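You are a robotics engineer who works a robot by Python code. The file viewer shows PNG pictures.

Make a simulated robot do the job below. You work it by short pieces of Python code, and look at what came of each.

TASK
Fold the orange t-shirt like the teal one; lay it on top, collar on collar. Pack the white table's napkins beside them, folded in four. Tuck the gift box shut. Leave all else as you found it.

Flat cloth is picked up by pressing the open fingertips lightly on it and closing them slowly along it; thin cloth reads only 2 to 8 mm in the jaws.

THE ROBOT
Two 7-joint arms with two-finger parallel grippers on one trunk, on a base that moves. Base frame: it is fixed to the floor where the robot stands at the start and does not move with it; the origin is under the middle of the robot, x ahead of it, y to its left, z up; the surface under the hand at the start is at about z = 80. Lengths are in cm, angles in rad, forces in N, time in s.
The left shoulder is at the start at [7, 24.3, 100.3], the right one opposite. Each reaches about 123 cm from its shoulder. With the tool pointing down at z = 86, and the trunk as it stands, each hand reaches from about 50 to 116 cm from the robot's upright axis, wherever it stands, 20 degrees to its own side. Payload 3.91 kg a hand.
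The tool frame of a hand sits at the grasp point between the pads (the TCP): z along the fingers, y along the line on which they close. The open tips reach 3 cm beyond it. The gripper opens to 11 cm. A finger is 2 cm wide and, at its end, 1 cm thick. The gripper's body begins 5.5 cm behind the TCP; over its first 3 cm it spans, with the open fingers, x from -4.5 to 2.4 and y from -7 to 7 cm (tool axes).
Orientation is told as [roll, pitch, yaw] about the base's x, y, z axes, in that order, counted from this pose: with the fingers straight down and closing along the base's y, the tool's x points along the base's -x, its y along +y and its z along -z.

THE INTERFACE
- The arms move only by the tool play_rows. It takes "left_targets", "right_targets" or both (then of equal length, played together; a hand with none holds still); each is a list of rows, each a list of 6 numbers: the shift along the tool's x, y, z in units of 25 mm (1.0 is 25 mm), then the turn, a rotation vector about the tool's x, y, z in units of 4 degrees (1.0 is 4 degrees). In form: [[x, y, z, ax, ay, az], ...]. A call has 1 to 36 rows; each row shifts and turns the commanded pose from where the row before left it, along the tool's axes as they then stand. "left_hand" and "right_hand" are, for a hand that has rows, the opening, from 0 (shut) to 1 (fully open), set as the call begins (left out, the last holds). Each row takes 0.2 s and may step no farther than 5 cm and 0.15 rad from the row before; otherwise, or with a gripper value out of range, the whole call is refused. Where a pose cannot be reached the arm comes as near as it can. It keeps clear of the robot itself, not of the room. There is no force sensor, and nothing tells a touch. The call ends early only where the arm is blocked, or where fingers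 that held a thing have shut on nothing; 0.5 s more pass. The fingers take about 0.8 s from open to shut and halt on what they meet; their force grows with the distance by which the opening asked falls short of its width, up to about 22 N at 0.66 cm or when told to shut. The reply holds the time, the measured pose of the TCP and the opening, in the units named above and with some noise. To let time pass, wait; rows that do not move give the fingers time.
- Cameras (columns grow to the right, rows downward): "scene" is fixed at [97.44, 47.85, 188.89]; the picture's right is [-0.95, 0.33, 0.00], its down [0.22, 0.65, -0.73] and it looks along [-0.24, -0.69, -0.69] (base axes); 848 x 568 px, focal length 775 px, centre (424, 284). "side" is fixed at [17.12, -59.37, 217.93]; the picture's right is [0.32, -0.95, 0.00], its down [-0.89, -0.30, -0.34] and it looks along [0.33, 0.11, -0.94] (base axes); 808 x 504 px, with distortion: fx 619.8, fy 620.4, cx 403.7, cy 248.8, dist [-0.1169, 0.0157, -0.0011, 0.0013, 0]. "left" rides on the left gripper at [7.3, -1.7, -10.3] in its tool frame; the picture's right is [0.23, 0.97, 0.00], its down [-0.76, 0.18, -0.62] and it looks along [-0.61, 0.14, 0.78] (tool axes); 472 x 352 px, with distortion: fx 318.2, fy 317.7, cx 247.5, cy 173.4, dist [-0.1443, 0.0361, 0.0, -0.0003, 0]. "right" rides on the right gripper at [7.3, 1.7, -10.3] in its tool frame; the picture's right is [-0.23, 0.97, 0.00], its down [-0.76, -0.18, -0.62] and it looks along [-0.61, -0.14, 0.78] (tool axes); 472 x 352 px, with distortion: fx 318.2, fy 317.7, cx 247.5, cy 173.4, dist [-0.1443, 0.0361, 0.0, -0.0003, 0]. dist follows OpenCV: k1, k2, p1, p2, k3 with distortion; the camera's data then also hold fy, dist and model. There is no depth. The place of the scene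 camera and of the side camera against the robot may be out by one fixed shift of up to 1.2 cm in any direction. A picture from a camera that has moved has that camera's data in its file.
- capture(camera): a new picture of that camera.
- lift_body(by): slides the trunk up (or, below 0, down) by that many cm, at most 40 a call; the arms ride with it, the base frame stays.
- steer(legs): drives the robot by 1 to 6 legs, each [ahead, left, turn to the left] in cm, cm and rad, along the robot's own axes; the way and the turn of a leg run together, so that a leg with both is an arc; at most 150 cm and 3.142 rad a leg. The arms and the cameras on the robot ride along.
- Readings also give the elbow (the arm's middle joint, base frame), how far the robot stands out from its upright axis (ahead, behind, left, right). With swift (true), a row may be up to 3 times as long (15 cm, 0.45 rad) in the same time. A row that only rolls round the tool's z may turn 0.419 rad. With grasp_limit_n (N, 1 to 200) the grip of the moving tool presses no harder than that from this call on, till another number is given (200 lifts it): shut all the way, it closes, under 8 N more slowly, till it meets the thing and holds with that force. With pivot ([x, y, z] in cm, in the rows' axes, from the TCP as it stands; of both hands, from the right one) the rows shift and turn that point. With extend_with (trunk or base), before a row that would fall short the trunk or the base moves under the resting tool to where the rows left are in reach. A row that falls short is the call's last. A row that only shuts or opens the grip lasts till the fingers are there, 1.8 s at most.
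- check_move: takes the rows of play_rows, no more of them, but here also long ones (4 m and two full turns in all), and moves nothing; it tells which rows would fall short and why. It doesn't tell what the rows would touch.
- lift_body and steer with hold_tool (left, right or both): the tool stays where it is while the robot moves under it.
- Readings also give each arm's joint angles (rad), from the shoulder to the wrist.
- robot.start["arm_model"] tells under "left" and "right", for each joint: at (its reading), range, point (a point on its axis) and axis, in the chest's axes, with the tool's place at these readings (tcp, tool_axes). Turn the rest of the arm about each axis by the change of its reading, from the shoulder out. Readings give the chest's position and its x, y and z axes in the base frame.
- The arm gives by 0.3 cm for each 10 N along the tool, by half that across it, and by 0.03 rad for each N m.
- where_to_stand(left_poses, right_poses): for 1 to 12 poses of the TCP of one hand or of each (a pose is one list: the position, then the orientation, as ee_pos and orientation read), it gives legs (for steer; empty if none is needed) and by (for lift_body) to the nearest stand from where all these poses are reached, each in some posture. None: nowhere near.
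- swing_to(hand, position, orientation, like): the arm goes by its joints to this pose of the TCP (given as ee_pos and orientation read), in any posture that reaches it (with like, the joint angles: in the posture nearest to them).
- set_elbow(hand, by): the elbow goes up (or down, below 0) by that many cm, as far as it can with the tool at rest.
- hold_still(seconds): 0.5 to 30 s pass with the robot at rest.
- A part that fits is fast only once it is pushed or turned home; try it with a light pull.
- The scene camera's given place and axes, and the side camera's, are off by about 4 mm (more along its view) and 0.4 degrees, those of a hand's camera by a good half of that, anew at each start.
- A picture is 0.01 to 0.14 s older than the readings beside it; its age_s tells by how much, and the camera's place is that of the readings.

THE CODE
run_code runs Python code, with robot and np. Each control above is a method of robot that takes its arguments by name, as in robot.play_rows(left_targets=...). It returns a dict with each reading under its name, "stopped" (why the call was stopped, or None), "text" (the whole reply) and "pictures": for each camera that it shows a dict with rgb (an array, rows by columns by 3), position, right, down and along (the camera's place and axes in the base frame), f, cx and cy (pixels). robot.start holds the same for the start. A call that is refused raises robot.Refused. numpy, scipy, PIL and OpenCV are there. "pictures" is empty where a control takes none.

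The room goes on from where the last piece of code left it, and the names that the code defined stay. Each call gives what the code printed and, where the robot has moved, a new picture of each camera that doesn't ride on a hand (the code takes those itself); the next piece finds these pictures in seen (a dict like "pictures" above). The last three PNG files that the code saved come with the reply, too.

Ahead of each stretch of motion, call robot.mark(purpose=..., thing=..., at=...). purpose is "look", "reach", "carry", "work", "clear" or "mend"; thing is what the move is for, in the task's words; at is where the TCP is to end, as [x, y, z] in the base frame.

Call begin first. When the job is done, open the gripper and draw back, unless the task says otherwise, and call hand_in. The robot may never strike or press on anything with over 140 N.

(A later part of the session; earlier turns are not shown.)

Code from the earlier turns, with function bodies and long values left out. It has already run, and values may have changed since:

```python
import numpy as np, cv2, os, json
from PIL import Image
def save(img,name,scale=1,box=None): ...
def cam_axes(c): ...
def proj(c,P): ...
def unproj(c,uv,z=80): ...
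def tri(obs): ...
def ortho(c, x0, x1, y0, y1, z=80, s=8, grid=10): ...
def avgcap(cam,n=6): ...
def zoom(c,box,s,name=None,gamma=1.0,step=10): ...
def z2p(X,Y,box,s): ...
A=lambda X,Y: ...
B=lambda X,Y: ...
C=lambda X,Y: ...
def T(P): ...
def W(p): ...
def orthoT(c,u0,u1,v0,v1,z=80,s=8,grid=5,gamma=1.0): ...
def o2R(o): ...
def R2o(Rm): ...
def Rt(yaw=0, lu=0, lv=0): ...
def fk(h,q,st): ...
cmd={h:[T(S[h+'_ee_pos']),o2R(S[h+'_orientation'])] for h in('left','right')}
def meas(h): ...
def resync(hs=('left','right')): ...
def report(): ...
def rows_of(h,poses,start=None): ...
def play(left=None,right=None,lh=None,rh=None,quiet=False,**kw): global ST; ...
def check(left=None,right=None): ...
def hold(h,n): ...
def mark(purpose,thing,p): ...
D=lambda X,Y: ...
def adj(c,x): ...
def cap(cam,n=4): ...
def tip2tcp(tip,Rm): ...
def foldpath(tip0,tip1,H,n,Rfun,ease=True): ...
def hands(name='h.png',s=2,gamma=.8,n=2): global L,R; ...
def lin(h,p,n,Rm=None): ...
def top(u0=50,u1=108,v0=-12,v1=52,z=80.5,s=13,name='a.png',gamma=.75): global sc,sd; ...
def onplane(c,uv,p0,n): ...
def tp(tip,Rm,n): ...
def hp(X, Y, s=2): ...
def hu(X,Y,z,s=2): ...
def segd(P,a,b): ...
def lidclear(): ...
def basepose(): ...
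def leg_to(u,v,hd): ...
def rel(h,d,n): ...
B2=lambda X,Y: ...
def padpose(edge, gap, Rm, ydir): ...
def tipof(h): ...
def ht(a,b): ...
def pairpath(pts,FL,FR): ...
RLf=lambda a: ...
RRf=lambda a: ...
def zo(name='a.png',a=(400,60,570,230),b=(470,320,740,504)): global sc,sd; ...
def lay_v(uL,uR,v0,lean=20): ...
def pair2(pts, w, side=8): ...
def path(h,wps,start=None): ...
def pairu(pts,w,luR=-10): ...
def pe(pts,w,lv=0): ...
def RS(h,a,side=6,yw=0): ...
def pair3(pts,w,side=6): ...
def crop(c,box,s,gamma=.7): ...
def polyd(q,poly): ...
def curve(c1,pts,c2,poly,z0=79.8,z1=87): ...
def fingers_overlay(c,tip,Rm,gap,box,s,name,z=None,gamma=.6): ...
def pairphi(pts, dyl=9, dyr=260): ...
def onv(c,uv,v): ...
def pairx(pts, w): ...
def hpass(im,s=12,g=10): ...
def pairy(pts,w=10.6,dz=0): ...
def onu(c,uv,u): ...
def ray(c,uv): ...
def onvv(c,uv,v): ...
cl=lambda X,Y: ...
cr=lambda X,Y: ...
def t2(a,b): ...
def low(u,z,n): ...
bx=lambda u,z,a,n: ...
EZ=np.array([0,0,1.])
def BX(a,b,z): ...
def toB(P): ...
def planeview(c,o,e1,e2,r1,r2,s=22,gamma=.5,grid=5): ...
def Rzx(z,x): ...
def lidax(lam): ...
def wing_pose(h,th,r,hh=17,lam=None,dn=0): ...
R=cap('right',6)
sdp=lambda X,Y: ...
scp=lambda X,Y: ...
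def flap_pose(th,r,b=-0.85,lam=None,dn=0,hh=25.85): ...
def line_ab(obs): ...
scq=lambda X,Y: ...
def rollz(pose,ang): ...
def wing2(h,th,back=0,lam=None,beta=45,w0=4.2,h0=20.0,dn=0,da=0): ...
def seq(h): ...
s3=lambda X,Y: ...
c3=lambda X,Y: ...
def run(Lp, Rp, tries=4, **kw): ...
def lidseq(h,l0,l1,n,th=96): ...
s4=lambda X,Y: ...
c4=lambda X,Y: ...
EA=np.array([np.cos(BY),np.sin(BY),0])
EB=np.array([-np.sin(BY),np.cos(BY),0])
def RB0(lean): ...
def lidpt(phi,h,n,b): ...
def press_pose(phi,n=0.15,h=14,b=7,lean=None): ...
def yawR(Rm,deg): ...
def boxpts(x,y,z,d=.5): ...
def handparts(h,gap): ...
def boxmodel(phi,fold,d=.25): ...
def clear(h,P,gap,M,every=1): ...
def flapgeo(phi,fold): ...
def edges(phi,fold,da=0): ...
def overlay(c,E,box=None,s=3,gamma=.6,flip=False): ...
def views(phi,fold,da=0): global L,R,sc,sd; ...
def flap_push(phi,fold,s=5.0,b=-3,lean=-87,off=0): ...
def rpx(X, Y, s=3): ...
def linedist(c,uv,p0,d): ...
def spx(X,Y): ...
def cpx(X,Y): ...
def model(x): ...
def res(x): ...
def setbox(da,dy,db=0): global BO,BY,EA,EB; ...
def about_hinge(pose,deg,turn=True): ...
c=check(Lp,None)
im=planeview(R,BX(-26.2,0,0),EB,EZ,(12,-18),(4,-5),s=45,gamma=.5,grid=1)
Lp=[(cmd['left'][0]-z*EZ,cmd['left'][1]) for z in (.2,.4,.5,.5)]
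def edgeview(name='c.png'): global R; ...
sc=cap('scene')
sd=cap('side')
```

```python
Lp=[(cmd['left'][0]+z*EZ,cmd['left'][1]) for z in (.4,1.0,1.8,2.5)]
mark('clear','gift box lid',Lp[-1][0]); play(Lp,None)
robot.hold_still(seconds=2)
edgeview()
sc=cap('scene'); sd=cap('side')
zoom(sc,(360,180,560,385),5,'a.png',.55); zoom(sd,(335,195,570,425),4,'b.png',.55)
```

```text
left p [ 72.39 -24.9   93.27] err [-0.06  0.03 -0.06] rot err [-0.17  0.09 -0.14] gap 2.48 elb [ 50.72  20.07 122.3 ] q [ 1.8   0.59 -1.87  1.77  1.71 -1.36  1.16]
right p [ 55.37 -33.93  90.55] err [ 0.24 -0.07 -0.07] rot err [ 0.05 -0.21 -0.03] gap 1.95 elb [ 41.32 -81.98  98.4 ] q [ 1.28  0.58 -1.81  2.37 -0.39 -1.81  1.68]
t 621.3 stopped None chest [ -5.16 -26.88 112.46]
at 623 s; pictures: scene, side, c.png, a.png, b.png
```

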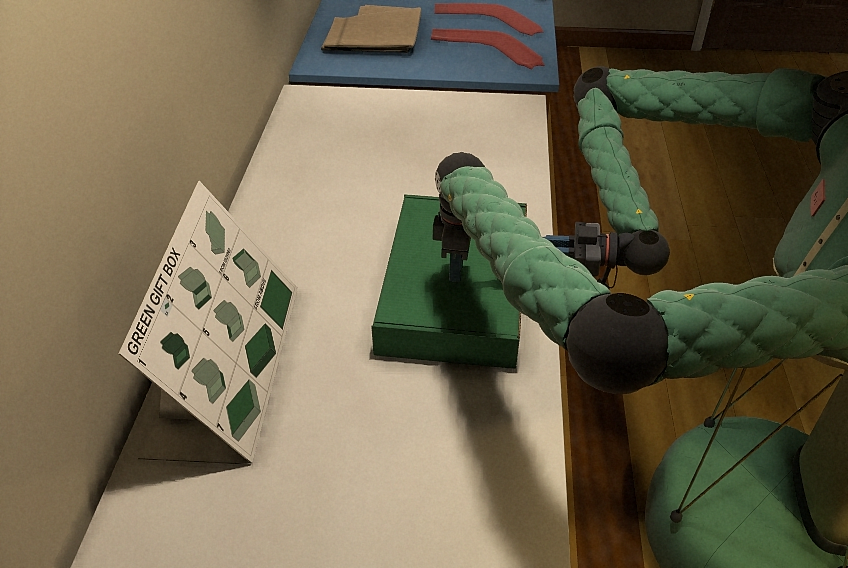

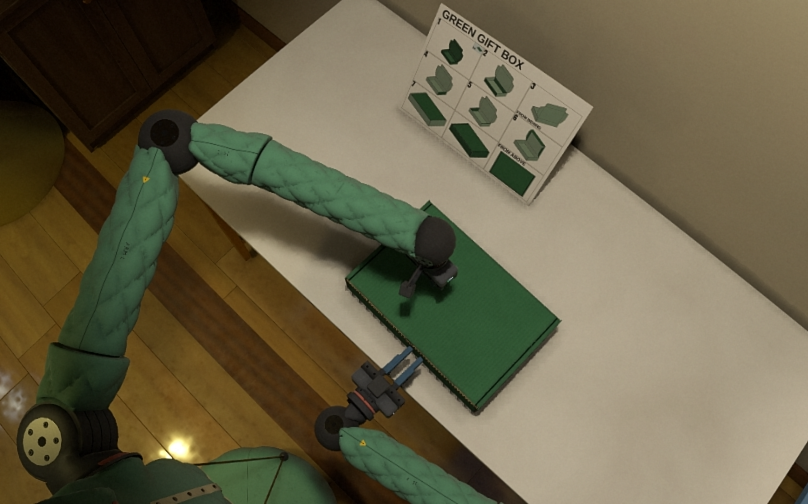

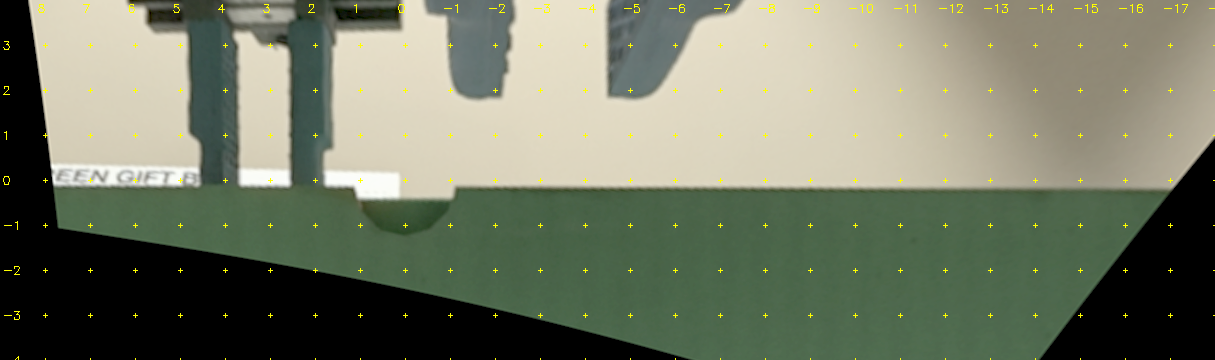

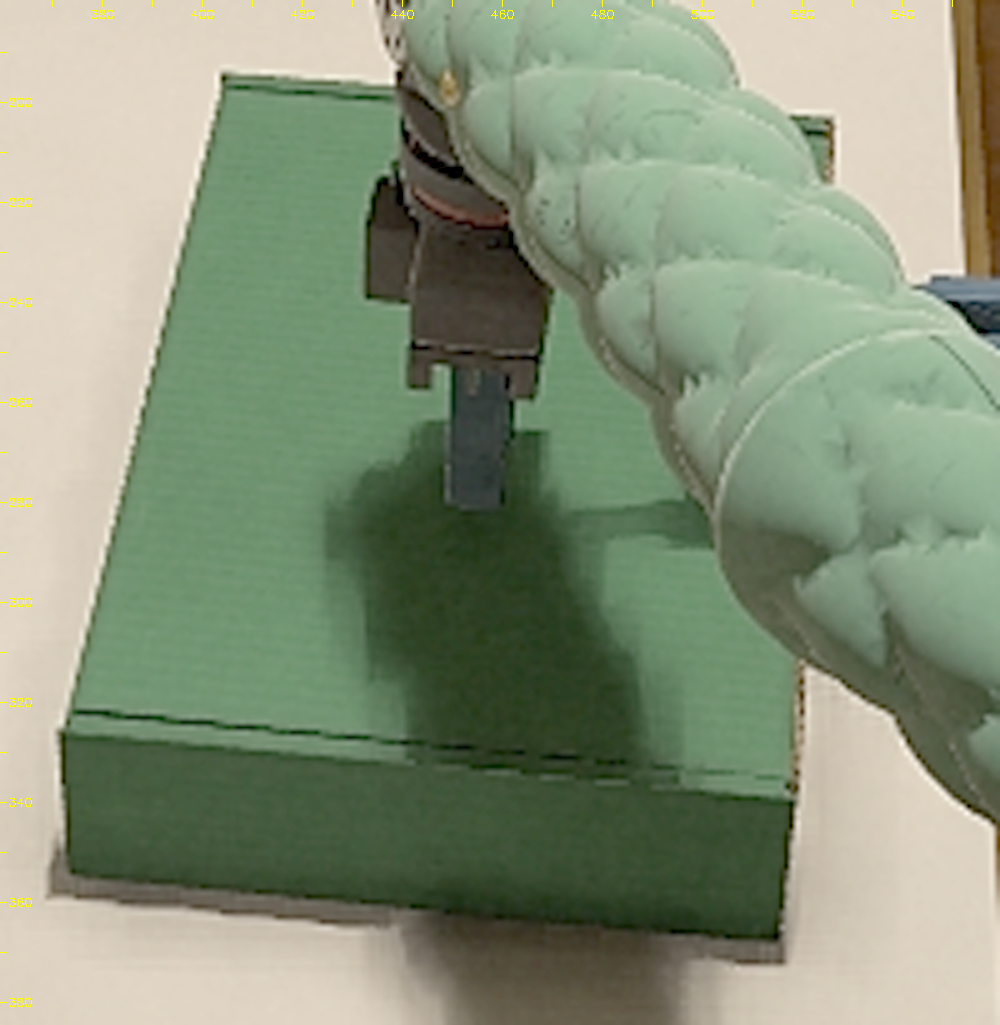

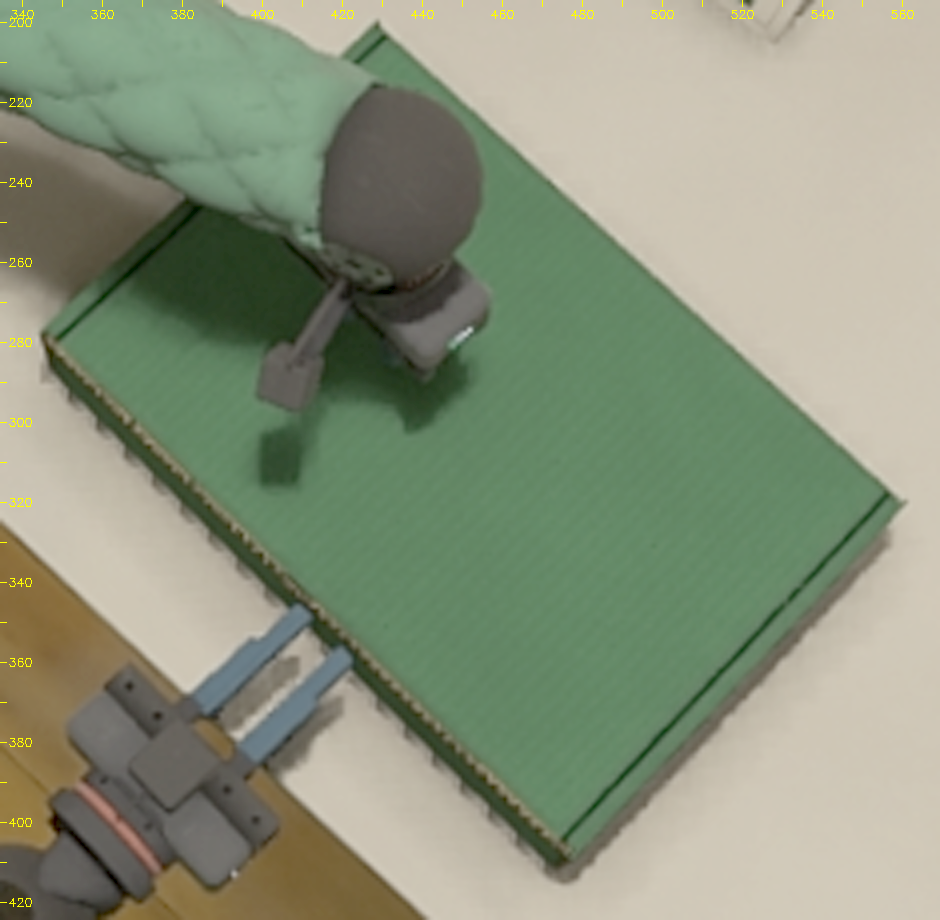

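```python
Lp=path('left',[tp(BX(-15,10,10),RB0(-3),4),tp(BX(-25,27,20),RB0(-12),8)])
Rp=path('right',[tp(BX(-29.5,-4,6),RB0(-80),3),tp(BX(-28,-14,14),RB0(-52),4),tp(BX(-25,-27,20),RB0(-20),5)])
c=check(Lp,Rp); print(c)
M=boxmodel(90,90); clear('right',Rp,11,M,2)
if 'every row' in c:
    mark('clear','gift box',Lp[-1][0]); play(Lp,Rp,lh=11,rh=11)
    sc=cap('scene'); sd=cap('side')
    zoom(sc,(360,180,560,385),5,'a.png',.55); zoom(sd,(335,195,570,425),4,'b.png',.55); hands('c.png')
```

```text
every row is in reach
0 [-28.2  -3.2   3.3] fing 2.8(wall) z10.4 | body 10.4(wall) z9.8 | cam 13.5(wall) z2.7 | wrist 17.9(wall) z8.4
2 [-29.5  -4.    6. ] fing 5.9(wall) z13.1 | body 12.8(wall) z13.2 | cam 15.4(wall) z6.4 | wrist 20.0(wall) z12.4
4 [-29.   -8.    9.9] fing 9.4(lid) z17.1 | body 15.8(wall) z19.3 | cam 17.7(wall) z13.7 | wrist 22.5(wall) z20.4
6 [-28. -14.  14.] fing 13.2(lid) z21.3 | body 19.8(wall) z25.4 | cam 21.3(wall) z21.5 | wrist 26.4(wall) z28.4
8 [-26.7 -19.7  16.8] fing 16.0(lid) z24.3 | body 23.1(lid) z30.0 | cam 24.7(wall) z27.7 | wrist 29.8(wall) z34.5
10 [-25.4 -25.1  19.2] fing 18.4(lid) z26.8 | body 26.0(lid) z33.8 | cam 28.1(wall) z33.2 | wrist 33.0(wall) z39.6
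left p [ 61.59  -4.19 111.02] err [-0.06  0.11 -0.01] rot err [ 0.23  0.07 -0.05] gap 10.99 elb [ 32.63  39.81 126.5 ] q [ 2.09  1.06 -1.81  2.14  1.71 -1.52  1.08]
right p [ 58.28 -58.17 110.8 ] err [ 0.02  0.03 -0.12] rot err [ 0.25 -0.3  -0.11] gap 10.99 elb [ 25.8  -98.52 114.  ] q [ 1.58  1.03 -1.22  2.18  1.45 -1.7   1.09]
t 626.9 stopped None chest [ -5.36 -26.87 112.45]
at 627 s; pictures: scene, side, a.png, b.png, c.png
```

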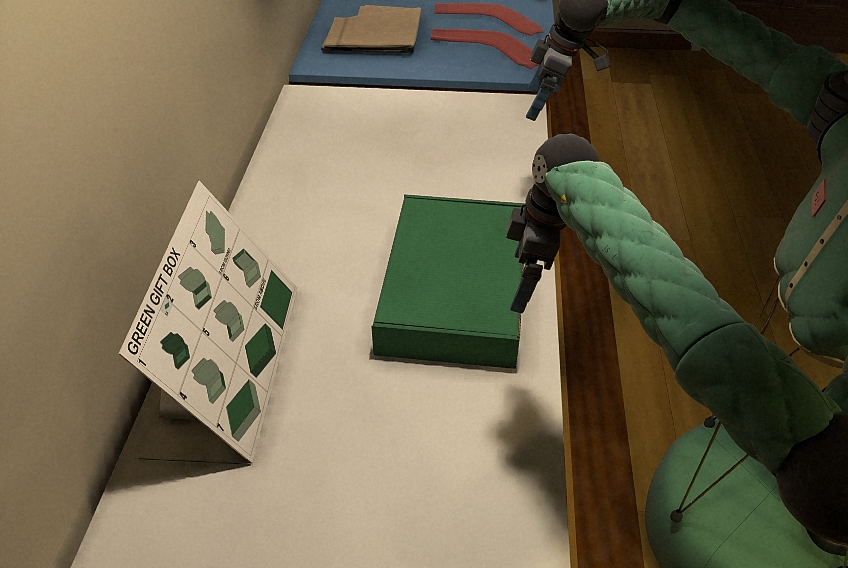

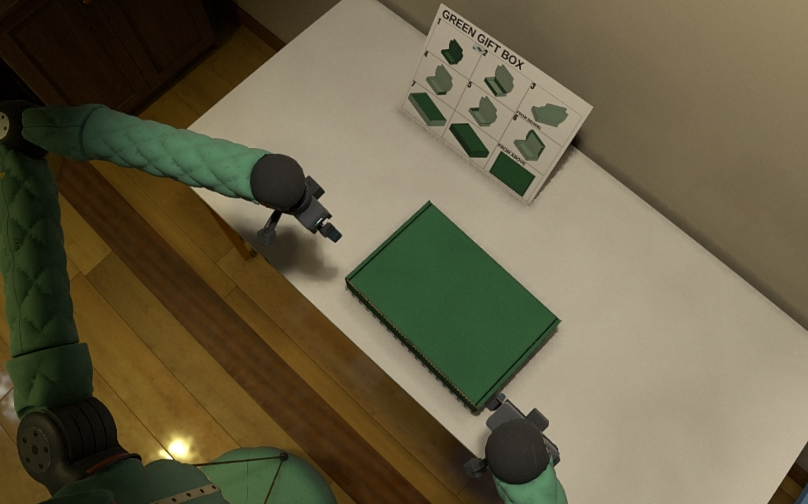

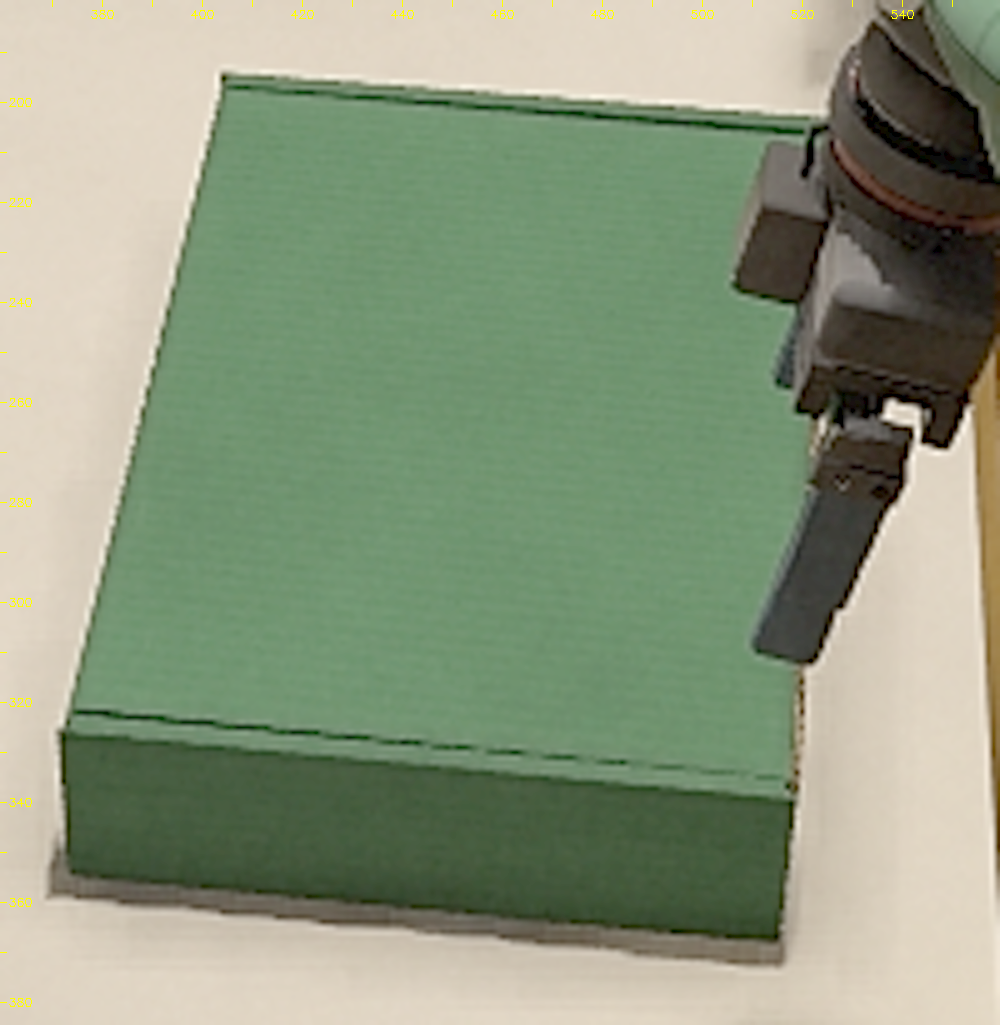

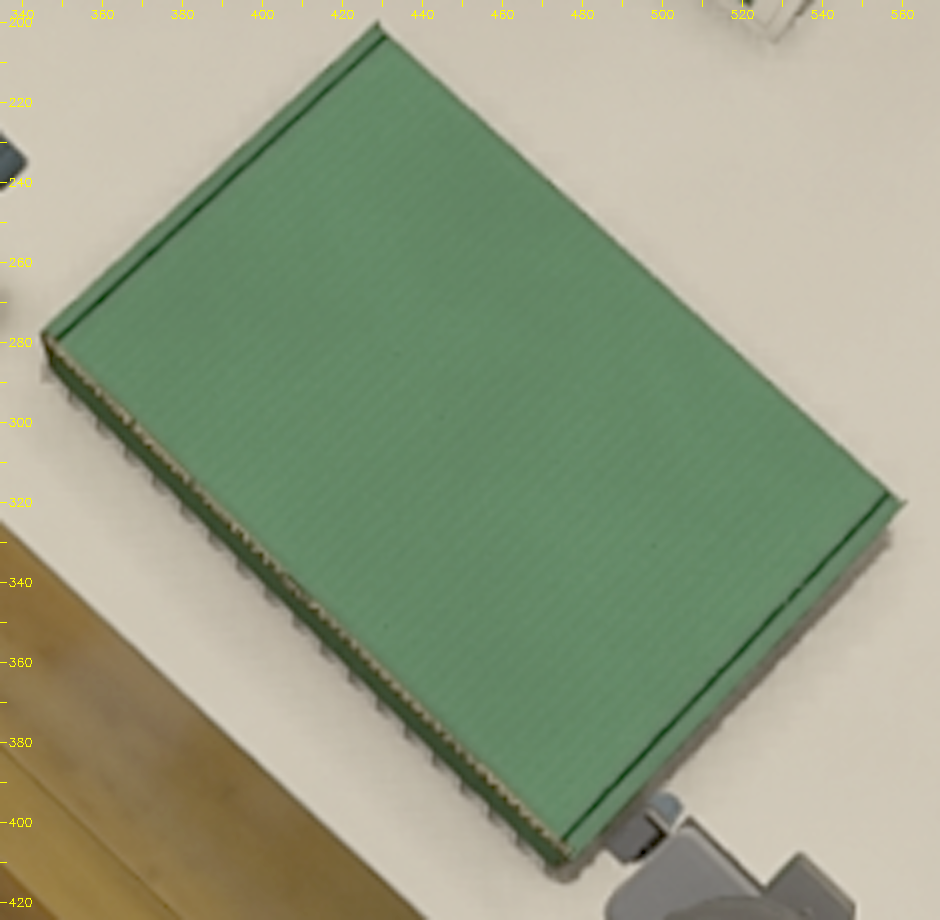

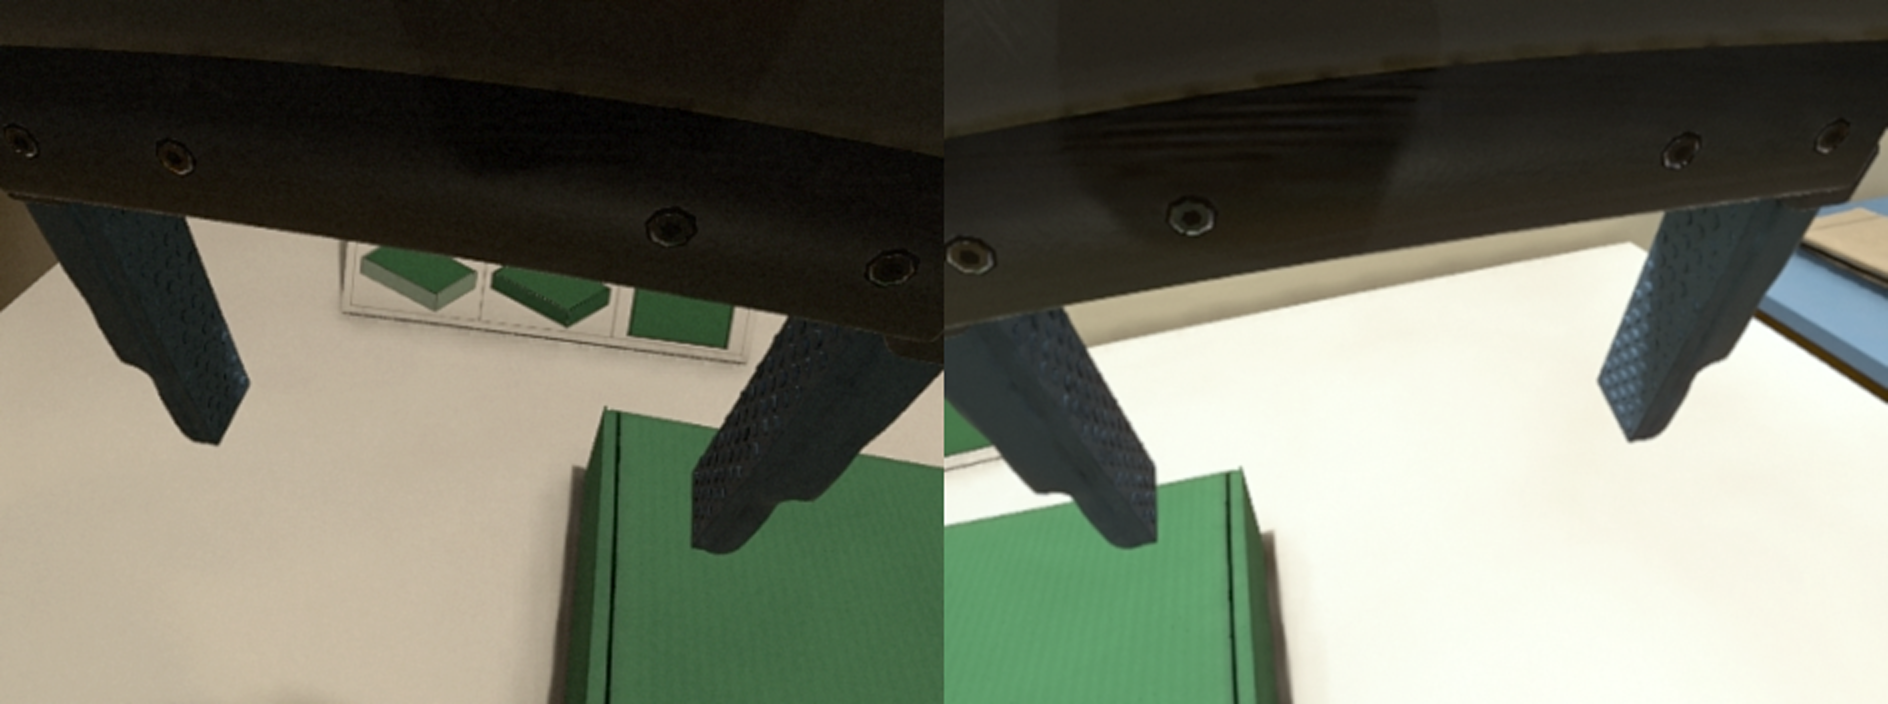

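```python
s0=robot.start['pictures']; sc=cap('scene'); sd=cap('side')
Image.fromarray(np.hstack([s0['scene']['rgb'],sc['rgb']]).astype(np.uint8)).save('a.png')
Image.fromarray(np.hstack([s0['side']['rgb'],sd['rgb']]).astype(np.uint8)).save('b.png')
Image.fromarray((0.5*s0['scene']['rgb']+0.5*sc['rgb']).astype(np.uint8)).resize((1272,852)).save('c.png')
```

```text
at 627 s; pictures: a.png, b.png, c.png
```

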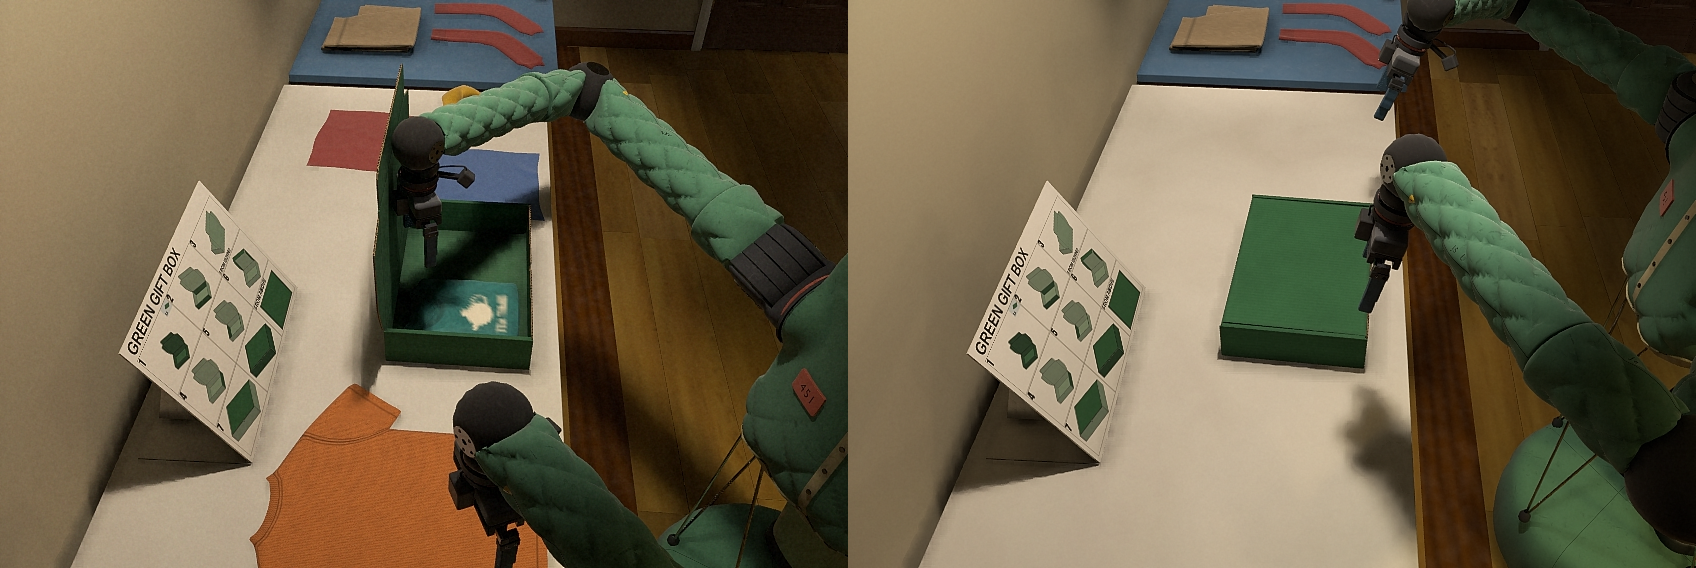

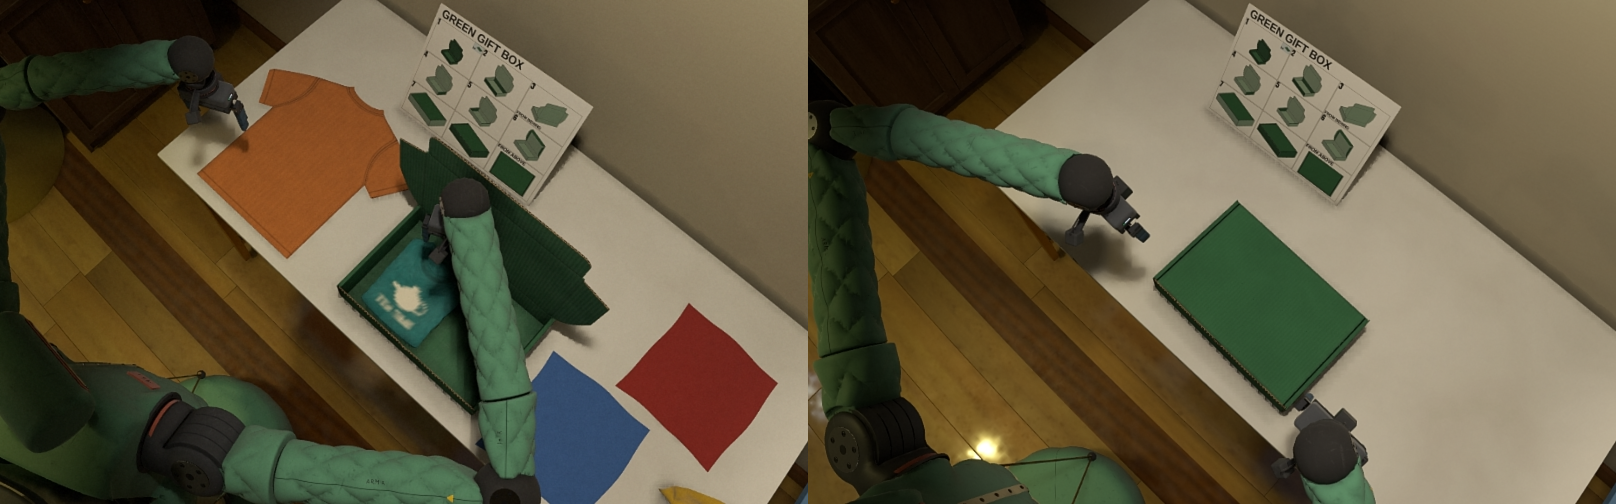

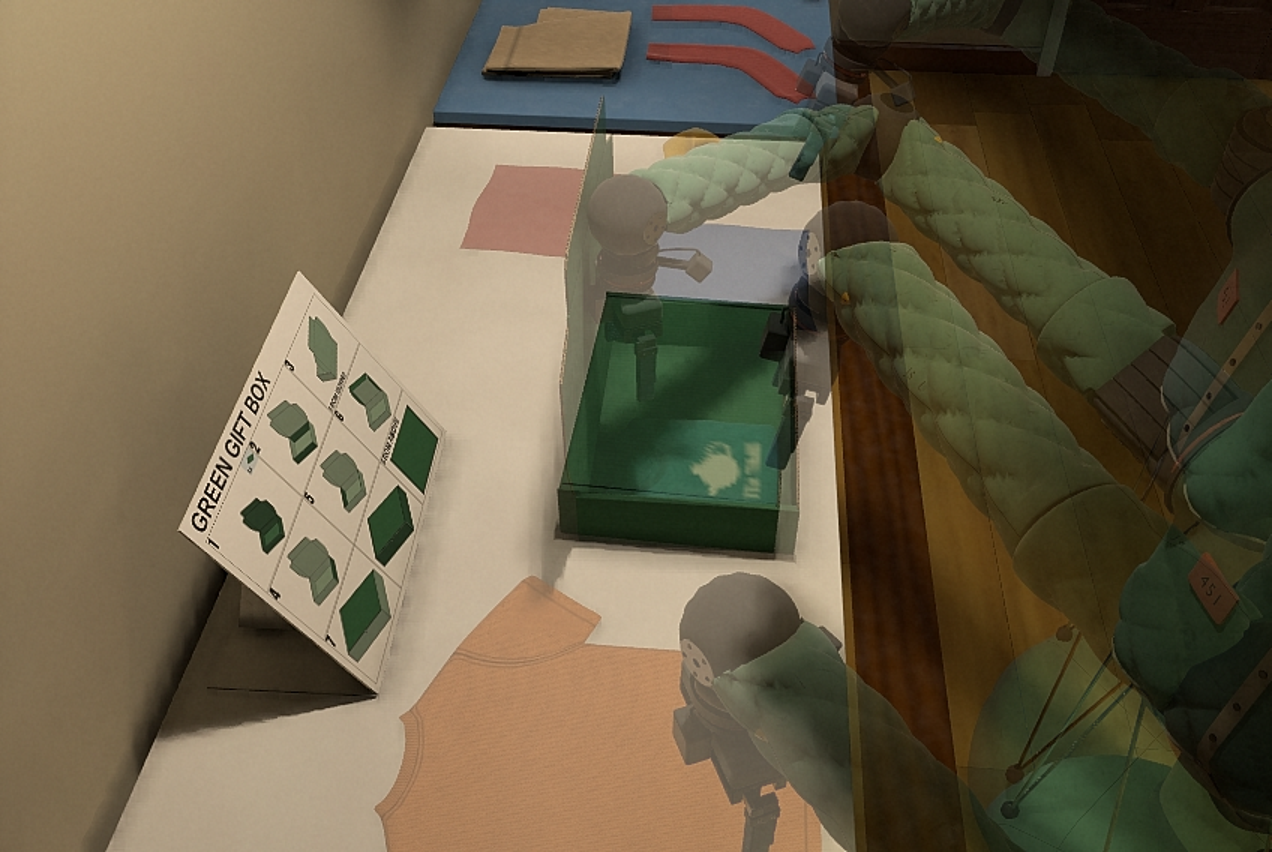

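Request:
hand_in()

```text
Handed in.
```

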